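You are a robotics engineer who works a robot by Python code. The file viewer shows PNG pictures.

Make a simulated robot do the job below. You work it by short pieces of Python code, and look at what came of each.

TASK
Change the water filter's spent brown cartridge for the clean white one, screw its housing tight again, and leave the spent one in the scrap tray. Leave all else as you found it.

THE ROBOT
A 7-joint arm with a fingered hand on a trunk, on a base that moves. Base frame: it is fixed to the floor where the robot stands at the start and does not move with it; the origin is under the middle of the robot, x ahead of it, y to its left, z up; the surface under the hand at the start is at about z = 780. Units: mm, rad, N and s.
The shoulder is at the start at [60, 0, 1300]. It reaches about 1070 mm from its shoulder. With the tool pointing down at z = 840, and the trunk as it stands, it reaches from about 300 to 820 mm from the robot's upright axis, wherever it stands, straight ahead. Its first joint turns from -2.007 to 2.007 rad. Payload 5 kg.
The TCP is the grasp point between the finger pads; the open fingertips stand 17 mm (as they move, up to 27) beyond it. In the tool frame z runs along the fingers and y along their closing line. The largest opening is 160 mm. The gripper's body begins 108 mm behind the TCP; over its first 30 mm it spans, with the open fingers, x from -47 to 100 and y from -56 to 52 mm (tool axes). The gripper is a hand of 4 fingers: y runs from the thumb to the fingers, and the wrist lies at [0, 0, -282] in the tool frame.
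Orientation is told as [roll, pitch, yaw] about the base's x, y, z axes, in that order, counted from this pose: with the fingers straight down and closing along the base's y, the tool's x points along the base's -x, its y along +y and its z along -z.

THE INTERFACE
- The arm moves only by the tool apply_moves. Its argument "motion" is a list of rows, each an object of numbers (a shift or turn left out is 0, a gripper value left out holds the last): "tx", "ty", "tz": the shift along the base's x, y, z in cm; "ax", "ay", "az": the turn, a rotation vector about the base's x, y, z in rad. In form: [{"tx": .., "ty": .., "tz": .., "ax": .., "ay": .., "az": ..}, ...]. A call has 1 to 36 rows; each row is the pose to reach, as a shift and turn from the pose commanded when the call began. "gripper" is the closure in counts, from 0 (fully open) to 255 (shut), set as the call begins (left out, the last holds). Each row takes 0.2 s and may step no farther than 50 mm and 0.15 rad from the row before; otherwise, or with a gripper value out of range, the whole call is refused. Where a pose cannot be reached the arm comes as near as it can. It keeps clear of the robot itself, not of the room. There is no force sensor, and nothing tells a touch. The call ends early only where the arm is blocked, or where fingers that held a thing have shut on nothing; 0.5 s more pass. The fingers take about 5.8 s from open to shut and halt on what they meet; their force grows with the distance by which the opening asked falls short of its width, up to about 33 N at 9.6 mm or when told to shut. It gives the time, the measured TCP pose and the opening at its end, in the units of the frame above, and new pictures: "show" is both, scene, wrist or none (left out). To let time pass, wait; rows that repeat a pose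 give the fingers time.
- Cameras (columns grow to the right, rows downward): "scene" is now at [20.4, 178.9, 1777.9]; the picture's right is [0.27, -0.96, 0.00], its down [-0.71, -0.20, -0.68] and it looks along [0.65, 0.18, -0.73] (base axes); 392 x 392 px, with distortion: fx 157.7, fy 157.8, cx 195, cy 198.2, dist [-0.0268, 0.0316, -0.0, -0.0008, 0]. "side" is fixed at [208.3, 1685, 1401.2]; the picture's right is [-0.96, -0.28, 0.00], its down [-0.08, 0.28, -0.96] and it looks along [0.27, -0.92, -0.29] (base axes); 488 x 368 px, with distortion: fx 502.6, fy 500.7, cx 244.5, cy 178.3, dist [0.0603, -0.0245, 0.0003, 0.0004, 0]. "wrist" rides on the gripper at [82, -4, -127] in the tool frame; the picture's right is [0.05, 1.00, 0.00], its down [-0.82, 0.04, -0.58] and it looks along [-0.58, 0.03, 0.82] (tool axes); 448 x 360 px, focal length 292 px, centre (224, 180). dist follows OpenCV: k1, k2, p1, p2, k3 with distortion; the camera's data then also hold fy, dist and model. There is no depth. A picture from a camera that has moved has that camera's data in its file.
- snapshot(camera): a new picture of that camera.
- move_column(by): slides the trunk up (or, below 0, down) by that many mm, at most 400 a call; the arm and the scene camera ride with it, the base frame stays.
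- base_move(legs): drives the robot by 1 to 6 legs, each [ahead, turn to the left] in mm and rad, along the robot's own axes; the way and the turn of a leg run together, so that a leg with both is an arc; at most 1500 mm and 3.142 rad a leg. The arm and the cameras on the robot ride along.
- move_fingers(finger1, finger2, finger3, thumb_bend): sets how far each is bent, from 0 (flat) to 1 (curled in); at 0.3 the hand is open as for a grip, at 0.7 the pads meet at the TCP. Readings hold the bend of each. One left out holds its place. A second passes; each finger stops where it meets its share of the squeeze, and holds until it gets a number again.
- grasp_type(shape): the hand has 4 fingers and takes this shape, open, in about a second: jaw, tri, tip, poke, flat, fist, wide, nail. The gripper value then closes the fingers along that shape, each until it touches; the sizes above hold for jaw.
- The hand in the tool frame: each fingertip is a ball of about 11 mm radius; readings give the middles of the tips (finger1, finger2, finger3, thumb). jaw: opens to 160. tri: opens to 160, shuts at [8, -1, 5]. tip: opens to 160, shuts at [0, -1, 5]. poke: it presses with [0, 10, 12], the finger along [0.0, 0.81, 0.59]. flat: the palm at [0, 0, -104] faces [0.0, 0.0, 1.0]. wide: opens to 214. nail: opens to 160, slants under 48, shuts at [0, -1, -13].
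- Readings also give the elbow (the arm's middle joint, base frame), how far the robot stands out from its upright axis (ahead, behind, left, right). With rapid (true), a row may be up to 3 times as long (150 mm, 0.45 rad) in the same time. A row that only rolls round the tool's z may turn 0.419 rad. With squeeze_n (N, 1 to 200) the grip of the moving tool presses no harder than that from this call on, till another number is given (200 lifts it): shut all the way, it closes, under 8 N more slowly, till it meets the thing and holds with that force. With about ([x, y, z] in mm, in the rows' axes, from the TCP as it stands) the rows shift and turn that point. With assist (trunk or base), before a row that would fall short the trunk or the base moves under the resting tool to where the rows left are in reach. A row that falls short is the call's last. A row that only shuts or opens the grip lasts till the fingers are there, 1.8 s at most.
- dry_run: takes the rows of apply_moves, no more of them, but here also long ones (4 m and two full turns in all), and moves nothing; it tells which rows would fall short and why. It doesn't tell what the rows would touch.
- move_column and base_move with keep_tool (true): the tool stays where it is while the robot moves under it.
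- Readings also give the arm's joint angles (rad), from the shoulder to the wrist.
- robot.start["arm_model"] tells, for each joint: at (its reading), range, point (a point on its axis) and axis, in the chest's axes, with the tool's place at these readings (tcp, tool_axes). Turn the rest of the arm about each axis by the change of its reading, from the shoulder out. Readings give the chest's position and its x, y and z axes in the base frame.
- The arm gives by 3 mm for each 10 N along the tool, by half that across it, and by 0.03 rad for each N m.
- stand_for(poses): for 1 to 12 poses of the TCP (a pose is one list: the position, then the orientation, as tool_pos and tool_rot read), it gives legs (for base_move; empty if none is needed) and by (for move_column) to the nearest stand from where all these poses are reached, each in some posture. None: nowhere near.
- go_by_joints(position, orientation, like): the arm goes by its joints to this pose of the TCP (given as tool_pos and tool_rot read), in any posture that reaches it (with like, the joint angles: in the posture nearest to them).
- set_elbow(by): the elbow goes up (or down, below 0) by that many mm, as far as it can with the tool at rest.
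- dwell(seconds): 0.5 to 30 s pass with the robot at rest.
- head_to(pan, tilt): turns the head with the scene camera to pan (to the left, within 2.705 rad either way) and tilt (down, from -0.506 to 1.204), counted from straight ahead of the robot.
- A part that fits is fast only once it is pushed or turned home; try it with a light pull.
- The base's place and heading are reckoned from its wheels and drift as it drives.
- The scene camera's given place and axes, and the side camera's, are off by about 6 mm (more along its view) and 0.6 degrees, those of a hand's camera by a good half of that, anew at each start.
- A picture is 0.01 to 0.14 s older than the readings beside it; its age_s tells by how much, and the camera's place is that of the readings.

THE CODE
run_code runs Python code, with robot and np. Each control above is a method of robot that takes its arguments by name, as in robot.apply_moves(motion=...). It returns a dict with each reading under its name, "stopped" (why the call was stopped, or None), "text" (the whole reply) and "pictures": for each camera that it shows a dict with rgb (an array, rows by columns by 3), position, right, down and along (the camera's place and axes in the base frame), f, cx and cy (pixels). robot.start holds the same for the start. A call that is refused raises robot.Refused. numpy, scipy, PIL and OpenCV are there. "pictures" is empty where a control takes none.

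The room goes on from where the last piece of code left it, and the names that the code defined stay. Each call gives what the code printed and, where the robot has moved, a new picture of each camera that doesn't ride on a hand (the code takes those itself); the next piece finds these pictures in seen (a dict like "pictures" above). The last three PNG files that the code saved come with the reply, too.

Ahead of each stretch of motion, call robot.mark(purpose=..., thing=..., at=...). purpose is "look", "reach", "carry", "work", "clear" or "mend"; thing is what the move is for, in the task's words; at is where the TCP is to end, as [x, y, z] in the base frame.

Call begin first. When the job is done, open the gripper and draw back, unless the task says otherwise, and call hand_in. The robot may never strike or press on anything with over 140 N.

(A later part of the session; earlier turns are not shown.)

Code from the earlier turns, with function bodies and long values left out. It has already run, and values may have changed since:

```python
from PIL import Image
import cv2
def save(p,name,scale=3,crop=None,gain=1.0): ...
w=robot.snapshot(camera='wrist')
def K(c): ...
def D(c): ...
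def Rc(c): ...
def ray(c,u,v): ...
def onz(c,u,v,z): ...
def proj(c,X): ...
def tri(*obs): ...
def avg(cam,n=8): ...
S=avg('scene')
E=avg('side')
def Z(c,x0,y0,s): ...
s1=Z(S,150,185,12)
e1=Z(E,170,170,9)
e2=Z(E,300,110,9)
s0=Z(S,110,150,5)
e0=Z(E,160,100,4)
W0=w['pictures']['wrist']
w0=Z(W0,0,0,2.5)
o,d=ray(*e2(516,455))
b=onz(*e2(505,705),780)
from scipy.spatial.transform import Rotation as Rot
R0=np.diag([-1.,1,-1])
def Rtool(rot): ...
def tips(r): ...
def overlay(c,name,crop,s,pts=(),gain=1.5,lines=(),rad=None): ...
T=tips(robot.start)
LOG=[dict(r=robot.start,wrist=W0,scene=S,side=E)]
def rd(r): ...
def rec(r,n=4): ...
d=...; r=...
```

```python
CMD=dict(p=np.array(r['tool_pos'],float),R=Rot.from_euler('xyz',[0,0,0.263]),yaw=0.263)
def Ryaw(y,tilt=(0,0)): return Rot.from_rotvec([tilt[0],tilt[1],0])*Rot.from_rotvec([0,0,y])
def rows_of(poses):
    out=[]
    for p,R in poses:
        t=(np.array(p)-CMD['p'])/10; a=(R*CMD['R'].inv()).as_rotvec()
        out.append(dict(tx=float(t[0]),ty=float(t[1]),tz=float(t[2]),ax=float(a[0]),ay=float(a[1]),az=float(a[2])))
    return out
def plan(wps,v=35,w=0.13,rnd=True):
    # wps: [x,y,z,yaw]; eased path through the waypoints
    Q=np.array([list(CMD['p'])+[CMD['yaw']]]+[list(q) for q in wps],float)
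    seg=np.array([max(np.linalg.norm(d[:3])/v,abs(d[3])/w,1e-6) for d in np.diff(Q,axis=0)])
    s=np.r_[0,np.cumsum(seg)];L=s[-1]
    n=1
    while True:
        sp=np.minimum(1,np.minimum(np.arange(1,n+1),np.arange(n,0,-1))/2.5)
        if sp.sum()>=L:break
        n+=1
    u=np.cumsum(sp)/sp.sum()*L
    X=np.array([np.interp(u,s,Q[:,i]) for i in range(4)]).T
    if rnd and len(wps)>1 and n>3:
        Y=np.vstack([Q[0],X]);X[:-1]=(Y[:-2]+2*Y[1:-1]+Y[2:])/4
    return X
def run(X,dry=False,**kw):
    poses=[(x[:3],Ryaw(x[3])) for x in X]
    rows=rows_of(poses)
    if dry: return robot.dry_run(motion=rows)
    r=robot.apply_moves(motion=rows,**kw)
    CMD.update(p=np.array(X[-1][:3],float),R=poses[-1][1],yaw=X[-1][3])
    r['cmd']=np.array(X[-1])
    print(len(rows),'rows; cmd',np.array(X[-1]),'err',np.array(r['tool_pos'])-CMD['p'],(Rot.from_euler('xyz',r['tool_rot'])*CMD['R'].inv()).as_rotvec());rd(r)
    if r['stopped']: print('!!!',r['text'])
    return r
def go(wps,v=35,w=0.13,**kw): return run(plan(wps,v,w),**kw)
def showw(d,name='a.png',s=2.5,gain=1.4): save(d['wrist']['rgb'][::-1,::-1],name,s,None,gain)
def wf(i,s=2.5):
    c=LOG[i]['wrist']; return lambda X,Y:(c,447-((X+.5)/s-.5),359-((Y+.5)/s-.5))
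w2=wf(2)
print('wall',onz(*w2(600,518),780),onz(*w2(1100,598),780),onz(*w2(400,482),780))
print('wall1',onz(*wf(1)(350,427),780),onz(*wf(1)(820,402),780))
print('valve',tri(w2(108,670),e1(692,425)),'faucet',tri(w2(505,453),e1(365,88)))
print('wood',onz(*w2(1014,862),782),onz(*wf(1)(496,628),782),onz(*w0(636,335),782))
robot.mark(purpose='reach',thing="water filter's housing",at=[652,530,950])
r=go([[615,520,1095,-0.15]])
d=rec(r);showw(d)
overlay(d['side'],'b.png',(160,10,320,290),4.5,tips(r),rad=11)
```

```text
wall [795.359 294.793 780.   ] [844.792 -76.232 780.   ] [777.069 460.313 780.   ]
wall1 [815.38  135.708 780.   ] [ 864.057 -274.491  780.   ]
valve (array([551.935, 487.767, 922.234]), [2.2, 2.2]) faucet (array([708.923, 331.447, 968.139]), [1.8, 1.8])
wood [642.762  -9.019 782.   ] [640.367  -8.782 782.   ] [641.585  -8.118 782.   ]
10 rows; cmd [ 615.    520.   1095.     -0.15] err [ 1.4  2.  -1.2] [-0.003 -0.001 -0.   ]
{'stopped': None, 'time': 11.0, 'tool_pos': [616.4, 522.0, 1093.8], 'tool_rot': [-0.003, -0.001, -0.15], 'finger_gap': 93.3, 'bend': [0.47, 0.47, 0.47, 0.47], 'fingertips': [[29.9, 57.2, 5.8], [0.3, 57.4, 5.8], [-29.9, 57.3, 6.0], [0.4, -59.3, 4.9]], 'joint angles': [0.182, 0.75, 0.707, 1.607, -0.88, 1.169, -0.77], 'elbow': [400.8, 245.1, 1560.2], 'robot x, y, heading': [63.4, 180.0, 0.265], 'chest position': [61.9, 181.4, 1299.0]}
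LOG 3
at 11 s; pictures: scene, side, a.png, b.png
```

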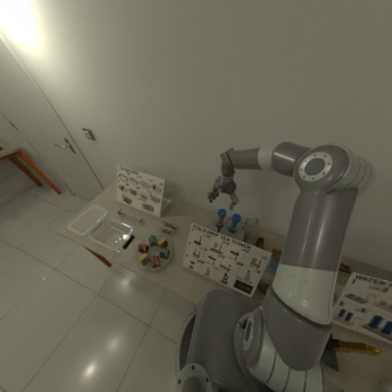

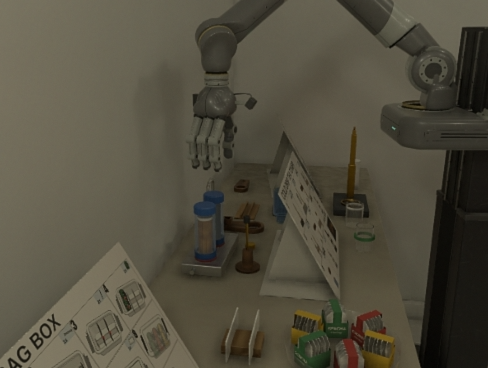

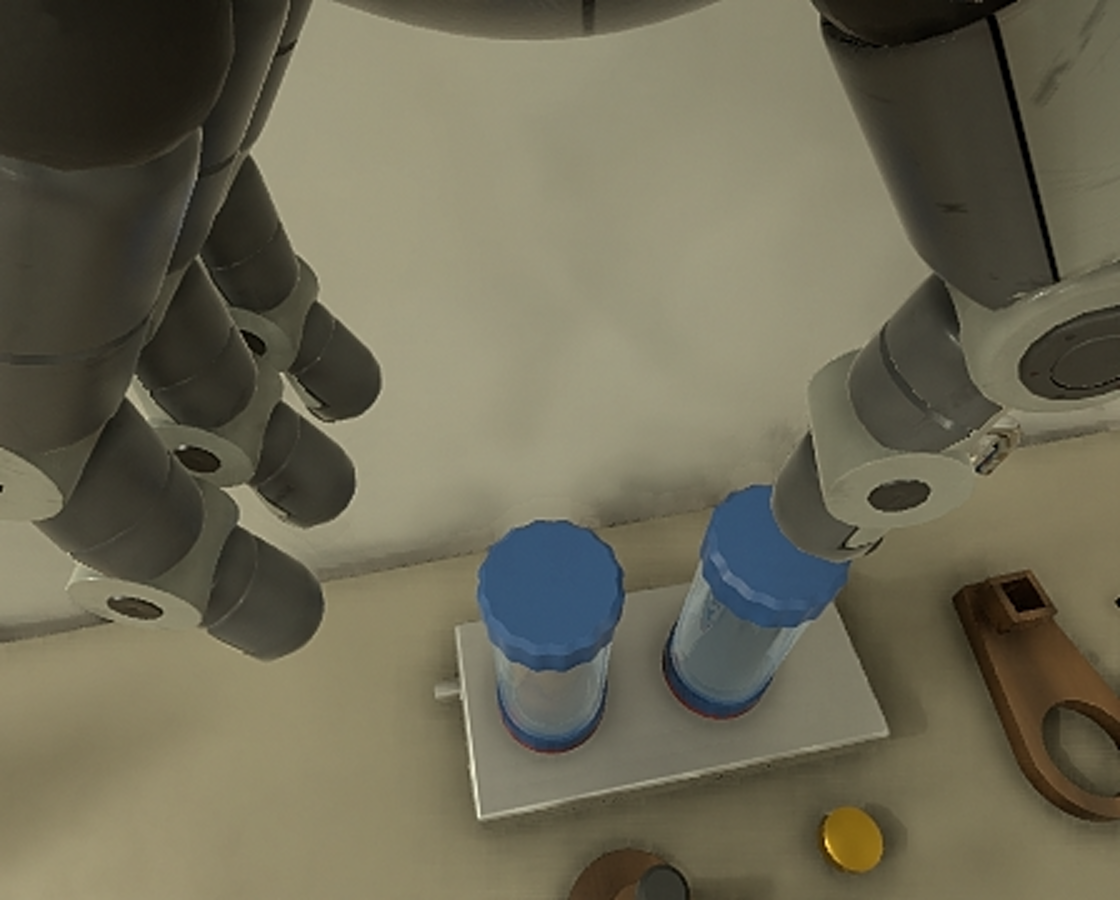

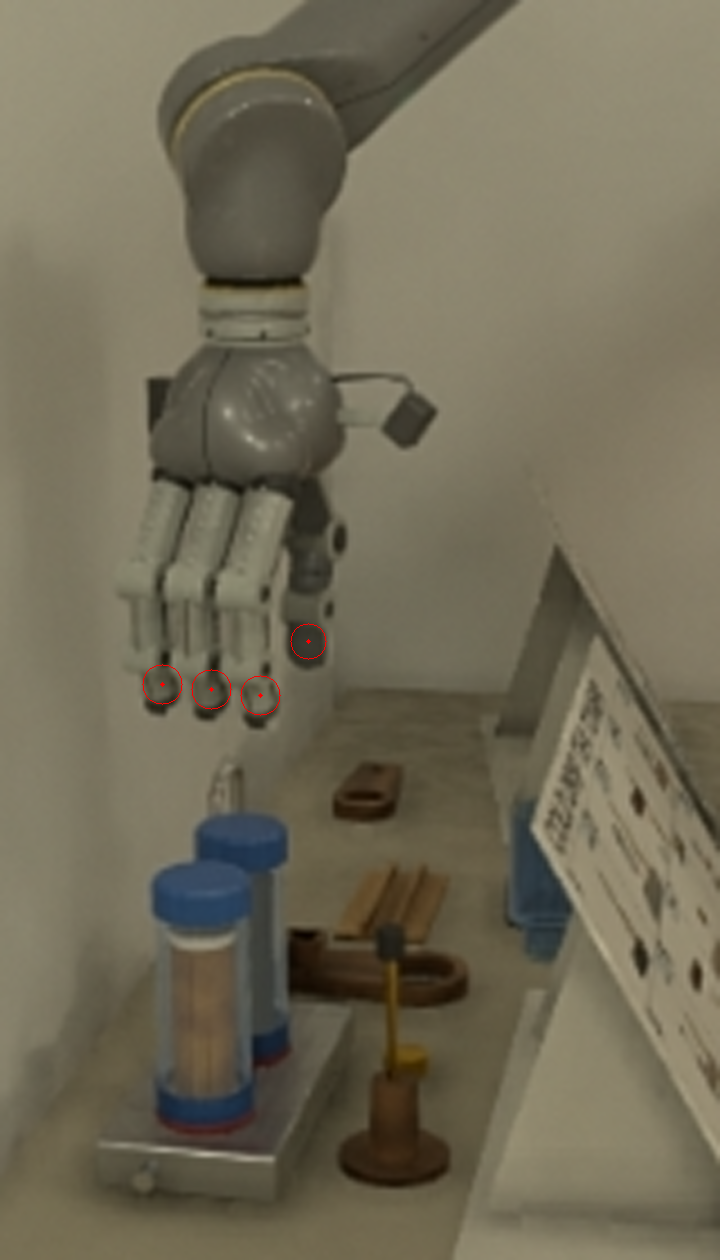

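```python
w3=wf(3)
def shifted(c,du,dv):
    c=dict(c);c['cx']=c['cx']+du;c['cy']=c['cy']+dv;return c
overlay(shifted(d['side'],-0.6,2.3),'a.png',(175,120,255,200),12,tips(r),rad=11)
Ec=shifted(E,-0.6,2.3);e1c=Z(Ec,170,170,9)
print('H1',tri(w3(550,588),e1c(314,320)))
print('valve',tri(w3(663,888),w2(108,670)),tri(w3(663,888),w2(108,670),e1c(692,425)))
print('corner',tri(w3(888,734),w2(471,703)))
print('knob',tri(w3(853,840),w2(392,765)))
print('sq',tri(w3(1023,594),w2(655,655)))
print('wall',onz(*w3(0,643),780),onz(*w3(400,567),780),onz(*w3(650,520),780),onz(*w3(1100,435),780))
X=tri(w3(550,588),e1c(314,320))[0]
print(np.linalg.norm(onz(*w3(478,590),X[2])-onz(*w3(624,588),X[2])))
overlay(d['wrist'],'b.png',(0,0,448,360),2.5,tips(r),rad=11)
for i in range(4):
    c=LOG[i]['wrist'];rr=LOG[i]['r'];Rt=Rtool(rr['tool_rot'])
    print(Rt.T@(c['position']-rr['tool_pos']),(Rc(c)@Rt).ravel())
```

```text
H1 (array([653.058, 518.753, 961.208]), [0.7, 0.7])
valve (array([553.549, 488.047, 922.958]), [0.5, 0.5]) (array([551.706, 486.523, 926.969]), [2.4, 2.2, 3.3])
corner (array([623.088, 334.144, 799.065]), [1.7, 1.7])
knob (array([574.02 , 368.435, 792.835]), [1.0, 1.0])
sq (array([690.636, 227.447, 807.498]), [0.4, 0.4])
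wall [730.467 855.17  780.   ] [759.174 609.889 780.   ] [778.787 439.03  780.   ] [819.14   90.401 780.   ]
55.887154310278916
[  83.695   -4.655 -129.005] [ 0.051  0.999  0.001 -0.815  0.042 -0.578 -0.577  0.029  0.816]
[  81.642   -3.054 -127.567] [ 0.052  0.999  0.001 -0.817  0.043 -0.576 -0.575  0.029  0.818]
[  81.686   -4.747 -127.791] [ 0.052  0.999  0.003 -0.815  0.044 -0.577 -0.577  0.028  0.816]
[  81.987   -7.128 -126.961] [ 0.054  0.998 -0.    -0.815  0.044 -0.578 -0.577  0.031  0.816]
at 11 s; pictures: a.png, b.png
```

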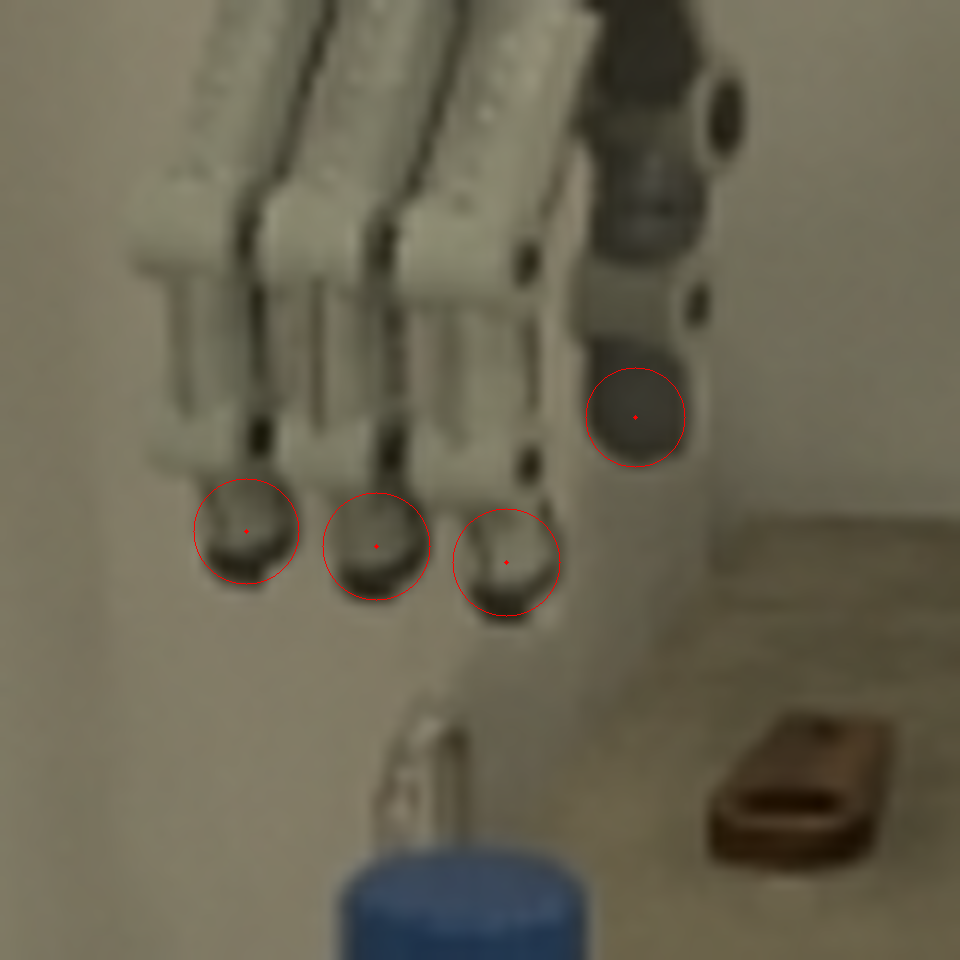

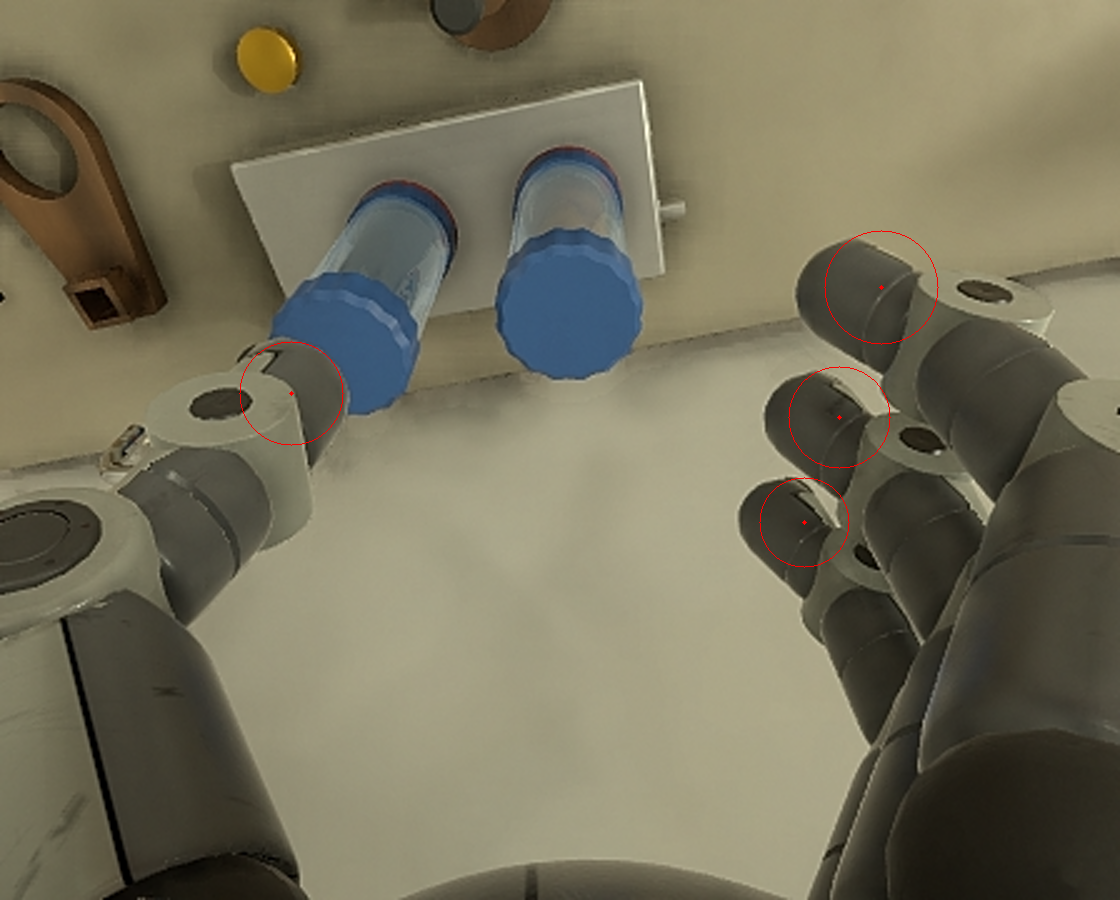

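```python
CT_p=np.array([82.,-4,-127.3]);CT_R=Rot.from_matrix(np.array([[0.052,0.9986,0.001],[-0.8155,0.043,-0.577],[-0.5765,0.029,0.8165]])).as_matrix()
def camtool(dp=(0,0,0),dr=(0,0,0),img=None):
    R=CT_R@Rot.from_rotvec(dr).as_matrix().T
    return dict(position=CT_p+np.array(dp),right=R[0],down=R[1],along=R[2],f=292.5,cx=224.,cy=180.,rgb=img)
ct=camtool((0,3,0));t=Z(ct,0,0,2.5)
def onx(c,u,v,x):
    o,dd=ray(c,u,v);return o+dd*(x-o[0])/dd[0]
for hw in (10,12):
    print(hw,'f1 dip',onx(*t(985,291),30+hw),'f2 dip',onx(*t(922,438),hw),'f1 pip',onx(*t(1165,415),30+hw),'th ip',onx(*t(219,403),hw),'th mcp',onx(*t(35,540),hw+2))
    print('open f1 dip',onx(*t(1088,302),30+hw),'th ip',onx(*t(90,397),hw),onx(*t(70,535),hw+2))
print('H2',onz(*w3(775,545),961))
print(robot.dry_run(motion=rows_of([([653,519,1000],Ryaw(y)) for y in (-1,-2,-2.4,-1,0,1,1.6,1.8,2.0,2.2,2.4)]))['text'])
```

```text
10 f1 dip [ 40.     67.347 -19.679] f2 dip [ 10.     69.006 -16.295] f1 pip [ 40.     71.506 -55.345] th ip [ 10.    -58.926 -15.005] th mcp [ 12.    -68.092 -54.147]
open f1 dip [ 40.     82.347 -22.068] th ip [ 10.    -81.778 -14.914] [ 12.    -64.143 -52.914]
12 f1 dip [ 42.     64.092 -24.804] f2 dip [ 12.     67.062 -19.379] f1 pip [ 42.     68.053 -58.771] th ip [ 12.    -57.317 -18.125] th mcp [ 14.    -66.175 -56.237]
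open f1 dip [ 42.     78.378 -27.079] th ip [ 12.    -79.534 -18.036] [ 14.    -62.339 -55.04 ]
H2 [662.337 427.729 961.   ]
would fall short: row 11 (row 11: joint 7 at its end (1 is at the shoulder); short by 2.0 mm and 0.122 rad; another posture of the arm reaches the last pose; with assist the robot looks for a place from which the rows are in reach)
fingertips at the last pose, as now bent (base frame): [[637.0, 457.0, 993.0], [615.0, 477.0, 993.0], [593.0, 498.0, 993.0], [694.0, 563.0, 994.0]]
at 11 s; pictures: scene, side
```

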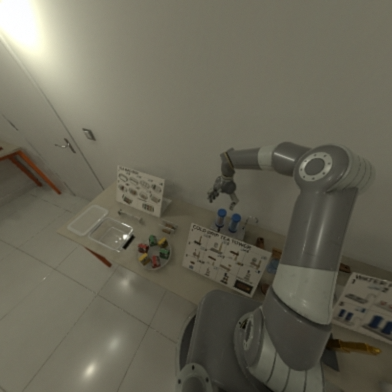

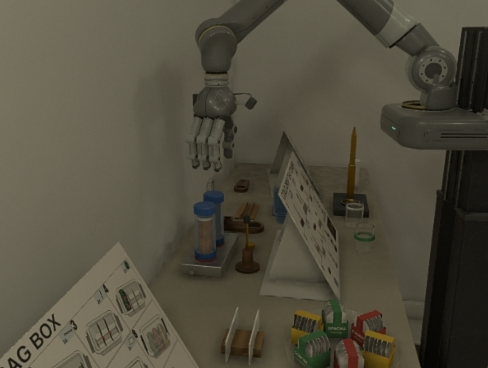

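```python
robot.mark(purpose='reach',thing="water filter's housing",at=[653,520,959])
r=go([[651,519,1003,-2.0]],w=0.145,gripper=120)
d=rec(r);showw(d)
overlay(shifted(d['side'],-0.6,2.3),'b.png',(160,100,280,290),6,tips(r),rad=11)
```

```text
15 rows; cmd [ 651.  519. 1003.   -2.] err [ 1.6 -0.2 -0.9] [-0.    -0.001 -0.003]
{'stopped': None, 'time': 14.5, 'tool_pos': [652.6, 518.8, 1002.1], 'tool_rot': [0.001, 0.0, -2.003], 'finger_gap': 83.7, 'bend': [0.49, 0.49, 0.49, 0.49], 'fingertips': [[29.8, 52.0, 6.4], [0.4, 52.0, 6.1], [-29.9, 51.9, 6.1], [0.0, -54.7, 3.8]], 'joint angles': [-0.056, 0.862, 0.326, 1.51, -0.595, 0.963, 0.948], 'elbow': [417.4, 307.9, 1523.2], 'robot x, y, heading': [63.5, 180.0, 0.265], 'chest position': [62.1, 181.2, 1299.7]}
LOG 4
at 14 s; pictures: scene, side, a.png, b.png
```

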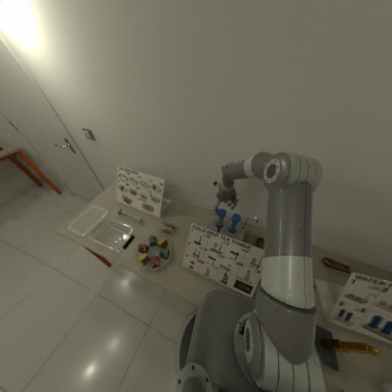

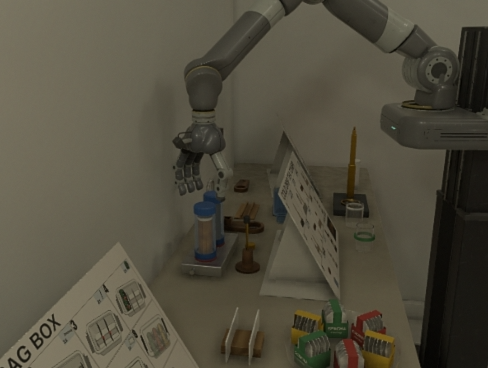

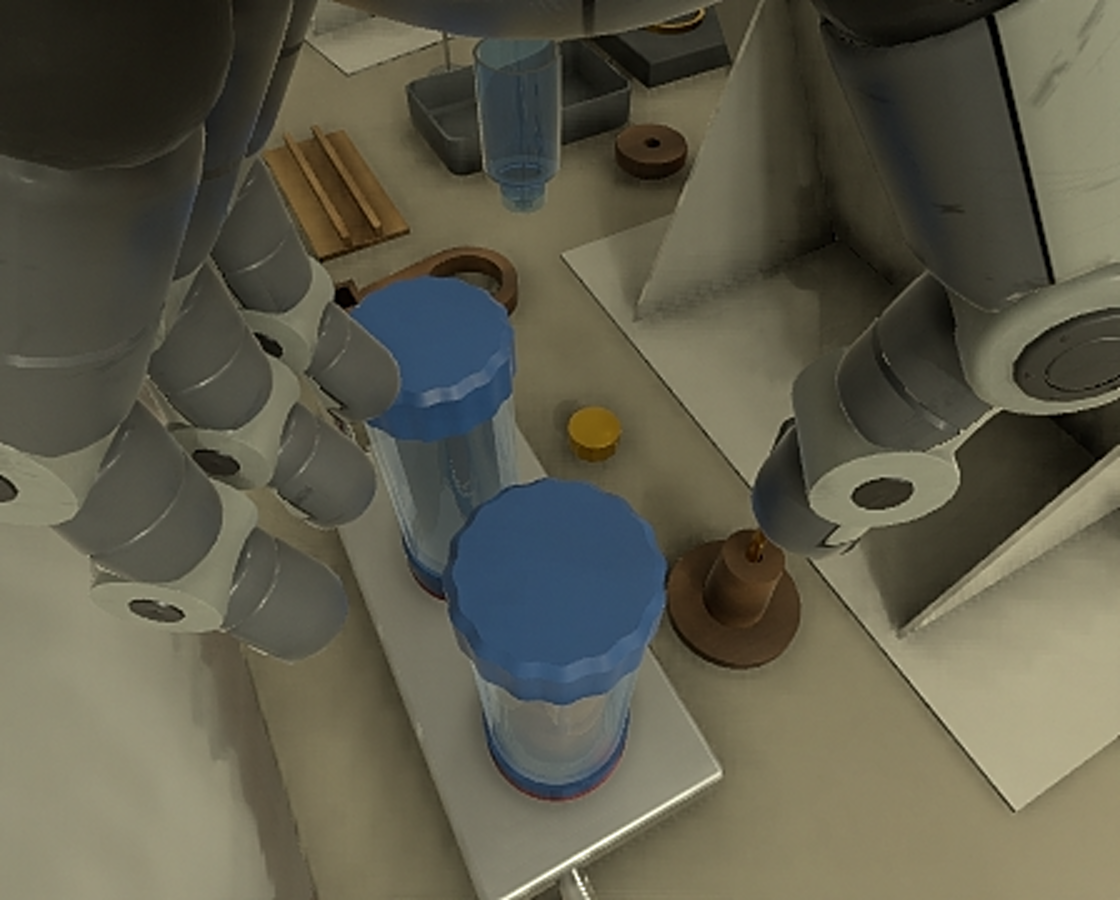

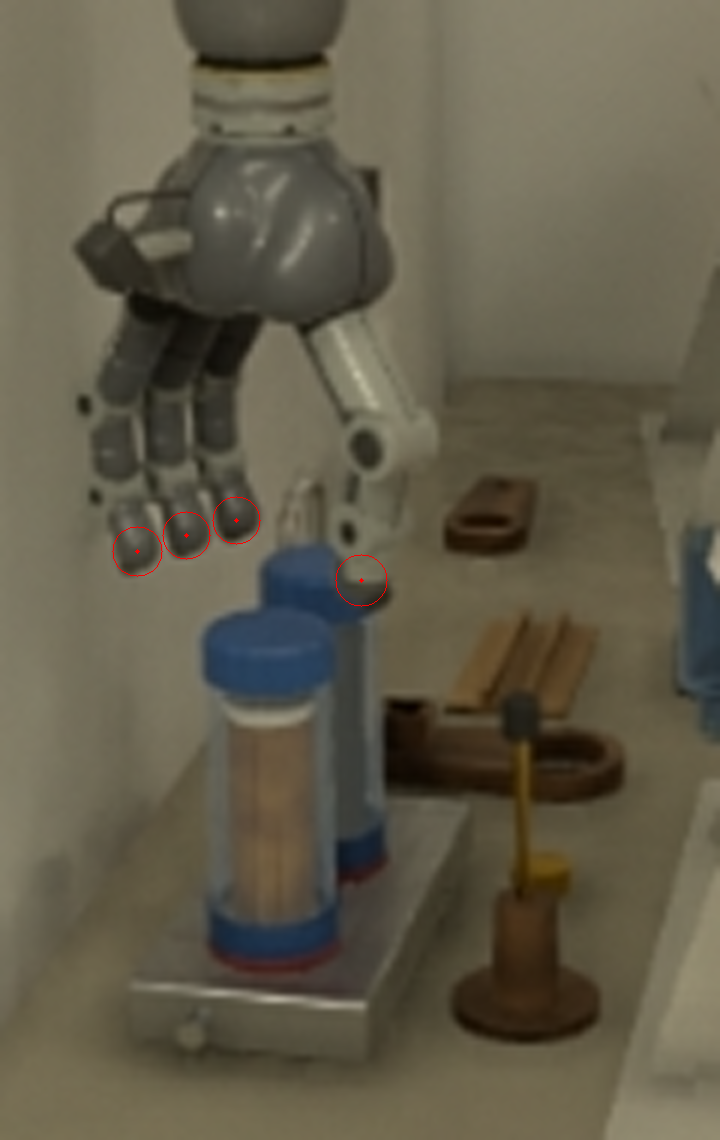

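```python
from scipy.optimize import least_squares
from scipy.ndimage import map_coordinates,gaussian_filter
def F(X,Y,s=2.5): return (447-((X+.5)/s-.5),359-((Y+.5)/s-.5))
def U(X,Y,s=2.5): return ((X+.5)/s-.5,(Y+.5)/s-.5)
FE={'knob':{2:F(392,765),3:F(853,840),4:F(595,426)},
'cFL':{3:F(481,819),4:F(722,772)},'cFR':{2:F(471,703),3:F(888,734)},
'wd1':{2:F(1014,862),1:F(496,628),0:U(636,335),4:F(344,130)},
'wd2':{2:F(766,812),4:F(410,231),0:U(882,321)},
'wd3':{2:F(1000,746),1:F(494,543),0:U(638,429),4:F(264,150)},
's2':{0:U(480,293),1:F(627,666),4:F(349,74)},
'gus':{2:F(85,835),4:F(636,320)},'valve':{2:F(108,670),3:F(663,888)},'sq':{3:F(1023,594),2:F(655,655)},
'str':{0:U(545,183),1:F(570,767)},'s2top':{0:U(348,548),1:F(709,533)}}
def toolpose(i):
    L=LOG[i];c=L['wrist'];rr=L['r']
    R1=Rtool(rr['tool_rot']);R2=Rc(c).T@CT_R
    R=Rot.from_matrix([R1,R2]).mean().as_matrix()
    return (np.array(rr['tool_pos'])+c['position']-R@CT_p)/2,R
def wcam(i,m,e=np.zeros(6)):
    p,R=toolpose(i);p=p+e[:3];R=Rot.from_rotvec(e[3:]).as_matrix()@R
    c=camtool(m[:3],m[3:6]);c['cx']=223.5;c['cy']=179.5
    return dict(c,position=p+R@c['position'],right=R@c['right'],down=R@c['down'],along=R@c['along'],rgb=LOG[i]['wrist']['rgb'])
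save(LOG[4]['wrist']['rgb'][::-1,::-1],'a.png',8,(165,185,285,330),1.8)
save(LOG[3]['wrist']['rgb'][::-1,::-1],'b.png',10,(175,200,275,310),1.8)
FE['H1']={3:F(550,589),4:F(557,567)}
def BA():
    global M,PT,EE
    names=list(FE);ids=sorted({i for n in names for i in FE[n]})
    X0=[tri(*[(wcam(i,np.zeros(6)),*uv) for i,uv in FE[n].items()])[0] for n in names]
    def res(x):
        m=x[:6];e=x[6:6+6*len(ids)].reshape(-1,6);X=x[6+6*len(ids):].reshape(-1,3)
        cs={i:wcam(i,m,e[k]) for k,i in enumerate(ids)}
        o=[m/np.array([3,3,3,.006,.006,.006])]
        for k,i in enumerate(ids): o.append(e[k]/(np.array([.8,.8,.8,.0012,.0012,.0012]) if i>1 else np.array([4,4,.8,.0012,.0012,.006])))
        for n,Xn in zip(names,X):
            for i,uv in FE[n].items():
                c=cs[i];Y=Rc(c)@(Xn-c['position']);o.append((np.array([c['cx'],c['cy']])+c['f']*Y[:2]/Y[2]-uv)/0.6)
        return np.concatenate(o)
    s=least_squares(res,np.r_[np.zeros(6+6*len(ids)),np.ravel(X0)],loss='soft_l1',x_scale='jac')
    M=s.x[:6];EE=dict(zip(ids,s.x[6:6+6*len(ids)].reshape(-1,6)));PT=dict(zip(names,s.x[6+6*len(ids):].reshape(-1,3)))
    print('cost',s.cost,'M',M[:3],M[3:]*1000,np.sqrt(np.diag(np.linalg.inv(s.jac.T@s.jac)))[:6]);print(PT)
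BA()
print(toolpose(3)[0],toolpose(4)[0])
```

```text
cost 171.95907951950545 M [ 2.426 -2.492  0.005] [-4.028  0.975 -2.211] [2.06  1.279 3.    0.003 0.004 0.004]
{'knob': array([571.044, 369.544, 793.632]), 'cFL': array([596.88 , 561.563, 806.93 ]), 'cFR': array([620.575, 334.901, 797.573]), 'wd1': array([639.743,  -8.585, 779.748]), 'wd2': array([621.717, 138.559, 779.038]), 'wd3': array([706.706,  -0.251, 782.573]), 's2': array([ 617.14 , -103.503,  777.928]), 'gus': array([486.334, 449.734, 921.145]), 'valve': array([550.886, 488.646, 922.333]), 'sq': array([688.889, 228.322, 805.717]), 'str': array([536.255, -67.365, 837.082]), 's2top': array([ 581.824, -117.128, 1036.64 ]), 'H1': array([651.669, 519.244, 957.328])}
[ 616.21   520.528 1093.654] [ 652.178  518.708 1002.212]
at 14 s; pictures: a.png, b.png
```

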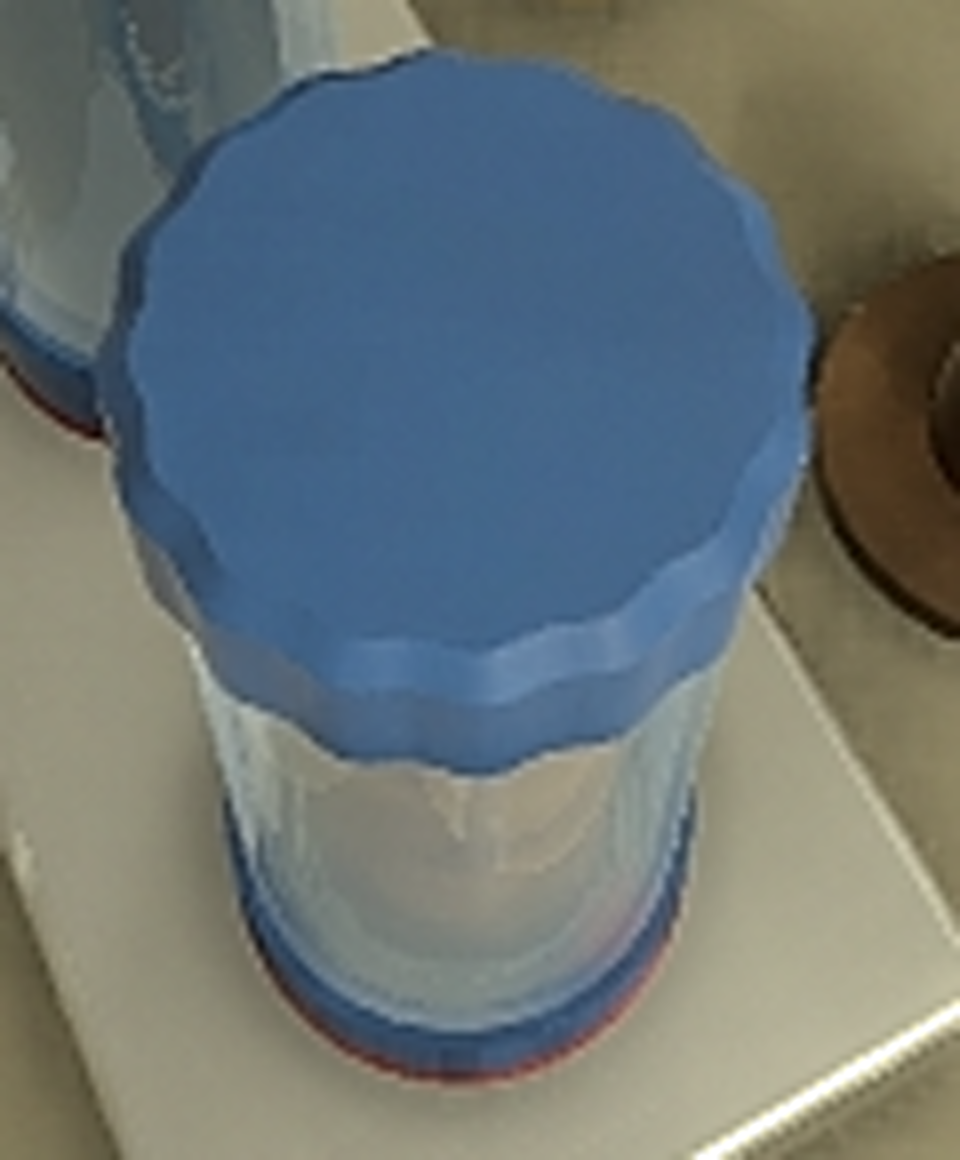

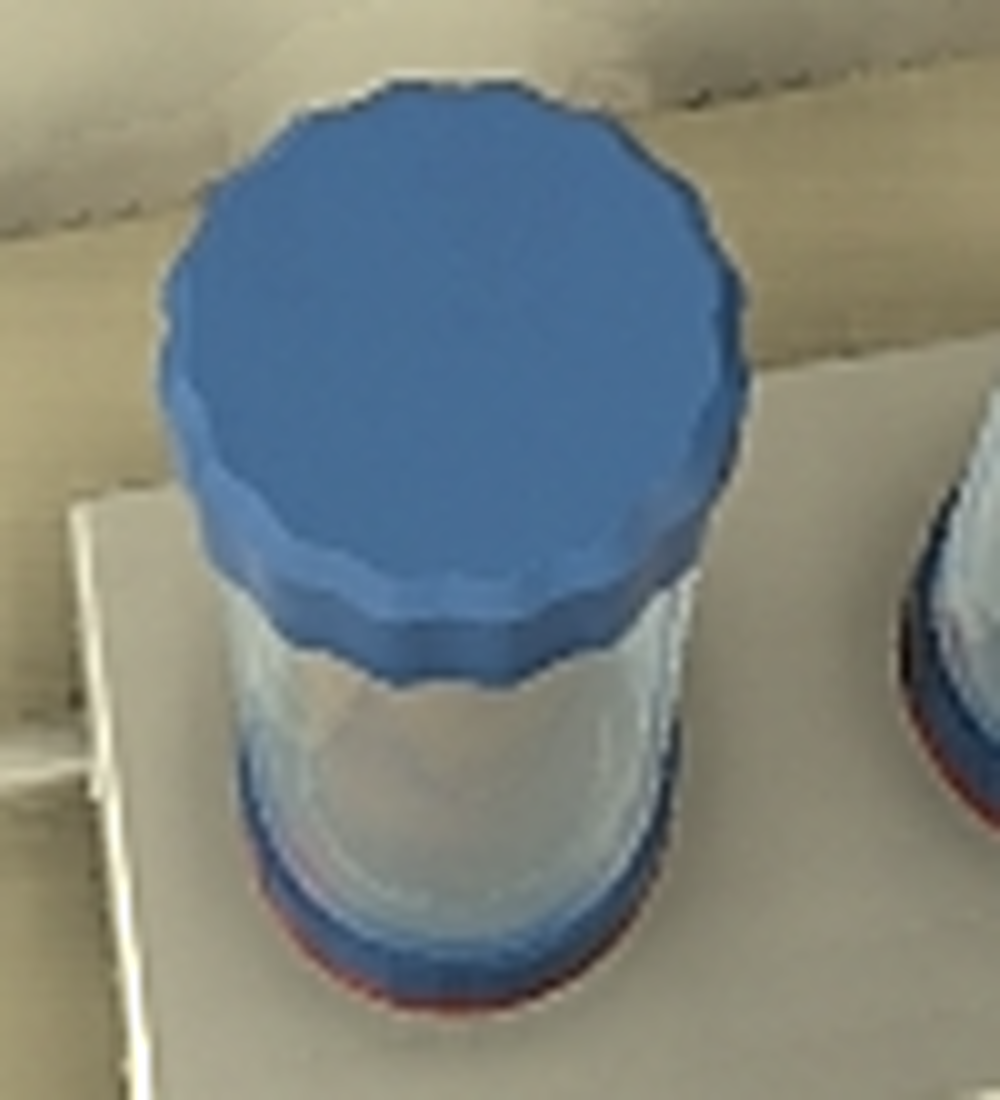

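```python
FE.pop('gus');FE['H1']={3:F(550.9,581.4),4:F(558.1,563.7)}
BA()
def resid():
    for n in FE: print(n,{i:np.round(proj(wcam(i,M,EE[i]),PT[n])[0]-uv,1).tolist() for i,uv in FE[n].items()})
resid();print(EE)
def circ(c,r,n=48): 
    a=np.linspace(0,2*np.pi,n+1);return np.array(c)+r*np.c_[np.cos(a),np.sin(a),0*a]
H=PT['H1']
L=[circ(H,26),circ(H-[0,0,19],28.5),circ([H[0],H[1],809],28)]
overlay(wcam(4,M,EE[4]),'a.png',(150,20,300,190),6,lines=L)
overlay(wcam(3,M,EE[3]),'b.png',(150,20,300,190),6,lines=L)
overlay(Ec,'c.png',(170,180,250,290),9,lines=L)
```

```text
cost 7.037345420919844 M [ 2.668 -0.476  0.026] [-0.531  0.126 -2.603] [2.033 1.222 3.    0.003 0.004 0.004]
{'knob': array([571.454, 369.713, 793.972]), 'cFL': array([597.304, 561.305, 805.675]), 'cFR': array([620.478, 335.571, 799.215]), 'wd1': array([640.559,  -8.673, 779.173]), 'wd2': array([622.509, 138.702, 778.329]), 'wd3': array([707.706,  -0.305, 781.832]), 's2': array([ 618.111, -103.707,  777.185]), 'valve': array([550.808, 489.362, 922.939]), 'sq': array([688.662, 229.285, 807.698]), 'str': array([537.046, -67.277, 836.04 ]), 's2top': array([ 582.294, -116.387, 1036.774]), 'H1': array([653.204, 519.627, 960.716])}
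knob {2: [0.1, -0.1], 3: [-0.3, 0.3], 4: [-0.2, -0.3]}
cFL {3: [-0.1, 0.0], 4: [-0.1, -0.0]}
cFR {2: [0.2, -0.7], 3: [0.0, 0.6]}
wd1 {2: [-0.1, -0.4], 1: [0.2, 0.2], 0: [-0.1, 0.3], 4: [-0.1, -0.2]}
wd2 {2: [0.2, 0.5], 4: [0.1, 0.4], 0: [-0.2, -0.6]}
wd3 {2: [0.2, -0.2], 1: [0.1, 0.1], 0: [-0.3, 0.3], 4: [-0.1, -0.0]}
s2 {0: [-0.0, -0.3], 1: [0.1, -0.1], 4: [0.7, 0.1]}
valve {2: [-0.1, 0.2], 3: [-0.0, -0.1]}
sq {3: [-0.0, -0.7], 2: [-0.2, 0.8]}
str {0: [0.2, 0.0], 1: [-0.3, -0.0]}
s2top {0: [0.1, 0.0], 1: [-0.1, -0.0]}
H1 {3: [0.1, -0.1], 4: [0.0, 0.0]}
{0: array([-0.985, -1.917, -0.138, -0.   ,  0.   , -0.001]), 1: array([ 0.452, -1.579,  0.082,  0.   , -0.   ,  0.002]), 2: array([-0.15 ,  0.445, -0.043,  0.   ,  0.   , -0.   ]), 3: array([ 0.037, -0.451,  0.047, -0.   , -0.   ,  0.   ]), 4: array([ 0.133,  0.134,  0.05 ,  0.   , -0.   ,  0.   ])}
at 14 s; pictures: a.png, b.png, c.png
```

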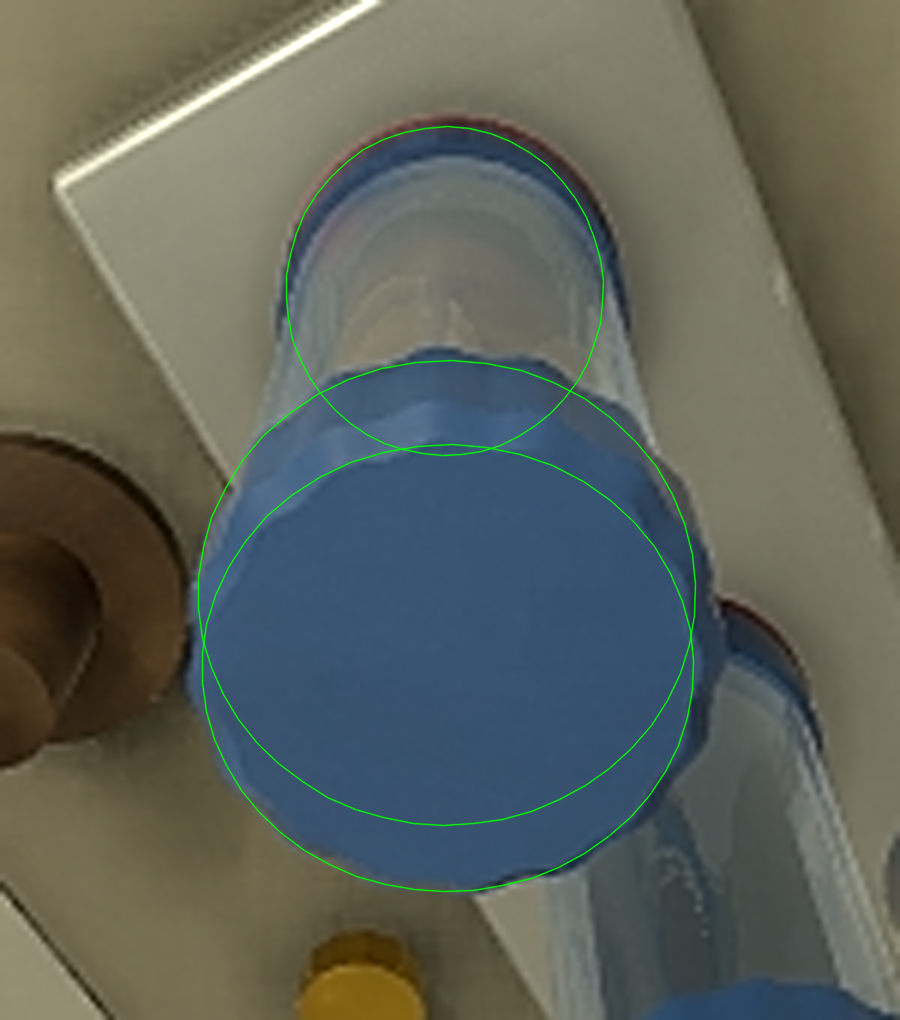

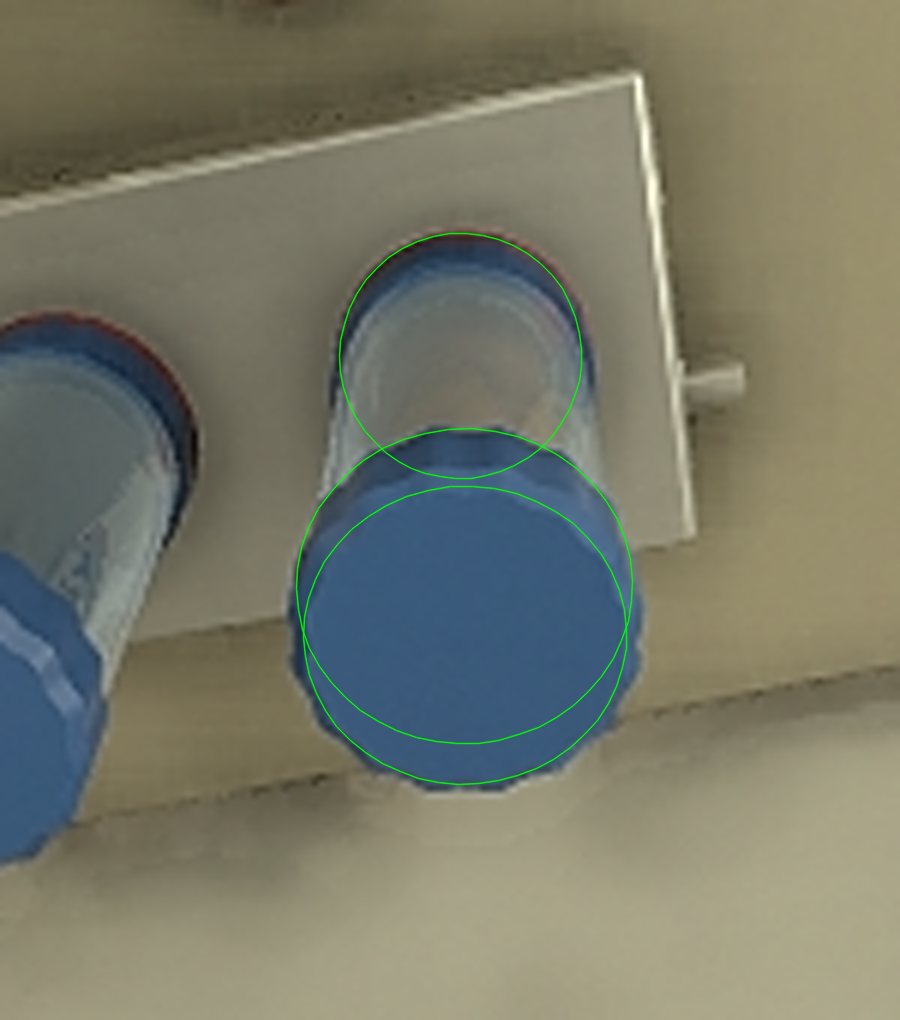

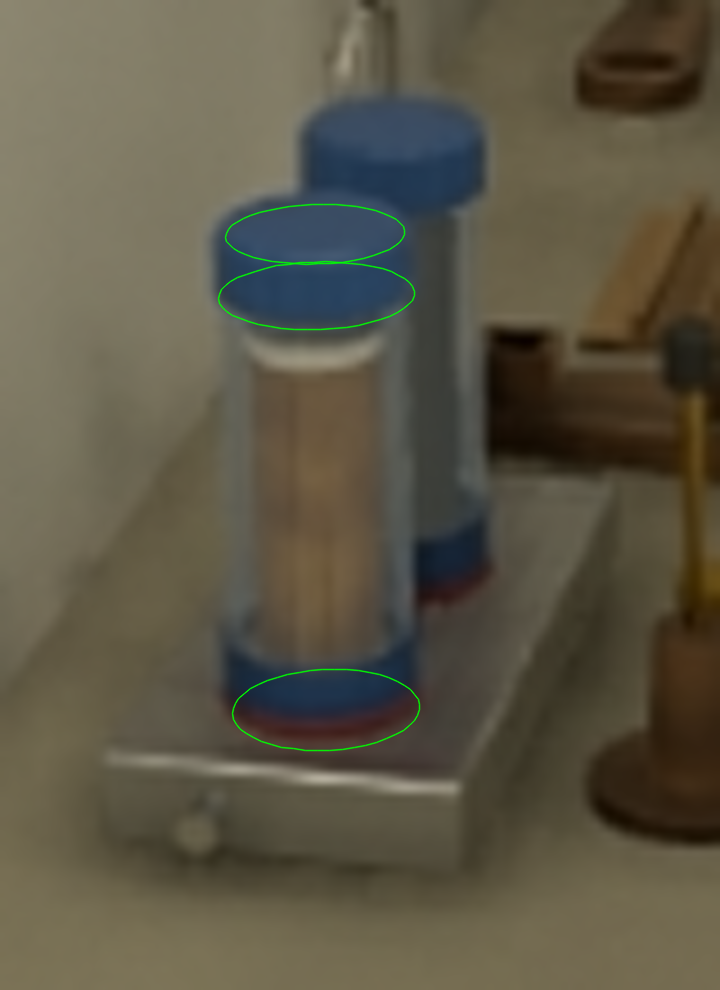

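```python
r=go([[652,519.6,958.5,-2.0]],v=20)
d5=rec(r);showw(d5,'a.png')
def hold(n=1,**kw): return run(np.array([list(CMD['p'])+[CMD['yaw']]]*n),**kw)
r=hold(3,gripper=255)
d=rec(r);showw(d,'b.png')
def shows(d,name='c.png',crop=(160,100,280,290),s=6,**k): overlay(shifted(d['side'],-0.8,2.0),name,crop,s,**k)
shows(d)
```

```text
4 rows; cmd [652.  519.6 958.5  -2. ] err [-0.2  0.4 -0.3] [0.001 0.002 0.001]
{'stopped': None, 'time': 15.7, 'tool_pos': [651.8, 520.0, 958.2], 'tool_rot': [-0.002, 0.0, -1.999], 'finger_gap': 83.7, 'bend': [0.49, 0.49, 0.49, 0.49], 'fingertips': [[29.8, 52.0, 6.4], [0.4, 52.0, 6.1], [-29.9, 51.9, 6.1], [0.0, -54.7, 3.8]], 'joint angles': [-0.073, 0.937, 0.304, 1.496, -0.59, 0.89, 0.979], 'elbow': [430.4, 319.5, 1498.4], 'robot x, y, heading': [63.5, 180.0, 0.265], 'chest position': [61.9, 181.3, 1299.7]}
LOG 5
3 rows; cmd [652.  519.6 958.5  -2. ] err [ 0.8  0.4 -1.9] [-0.002 -0.004  0.001]
{'stopped': None, 'time': 19.2, 'tool_pos': [652.8, 520.0, 956.6], 'tool_rot': [0.004, 0.0, -1.999], 'finger_gap': 43.0, 'bend': [0.63, 0.56, 0.64, 0.58], 'fingertips': [[30.2, 23.7, 6.2], [-0.1, 39.3, 6.1], [-29.5, 23.5, 6.3], [-0.2, -35.7, 2.5]], 'joint angles': [-0.075, 0.937, 0.302, 1.497, -0.592, 0.885, 0.983], 'elbow': [433.3, 321.4, 1496.1], 'robot x, y, heading': [63.4, 180.0, 0.265], 'chest position': [62.2, 181.6, 1299.7]}
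LOG 6
at 19 s; pictures: scene, side, a.png, b.png, c.png
```

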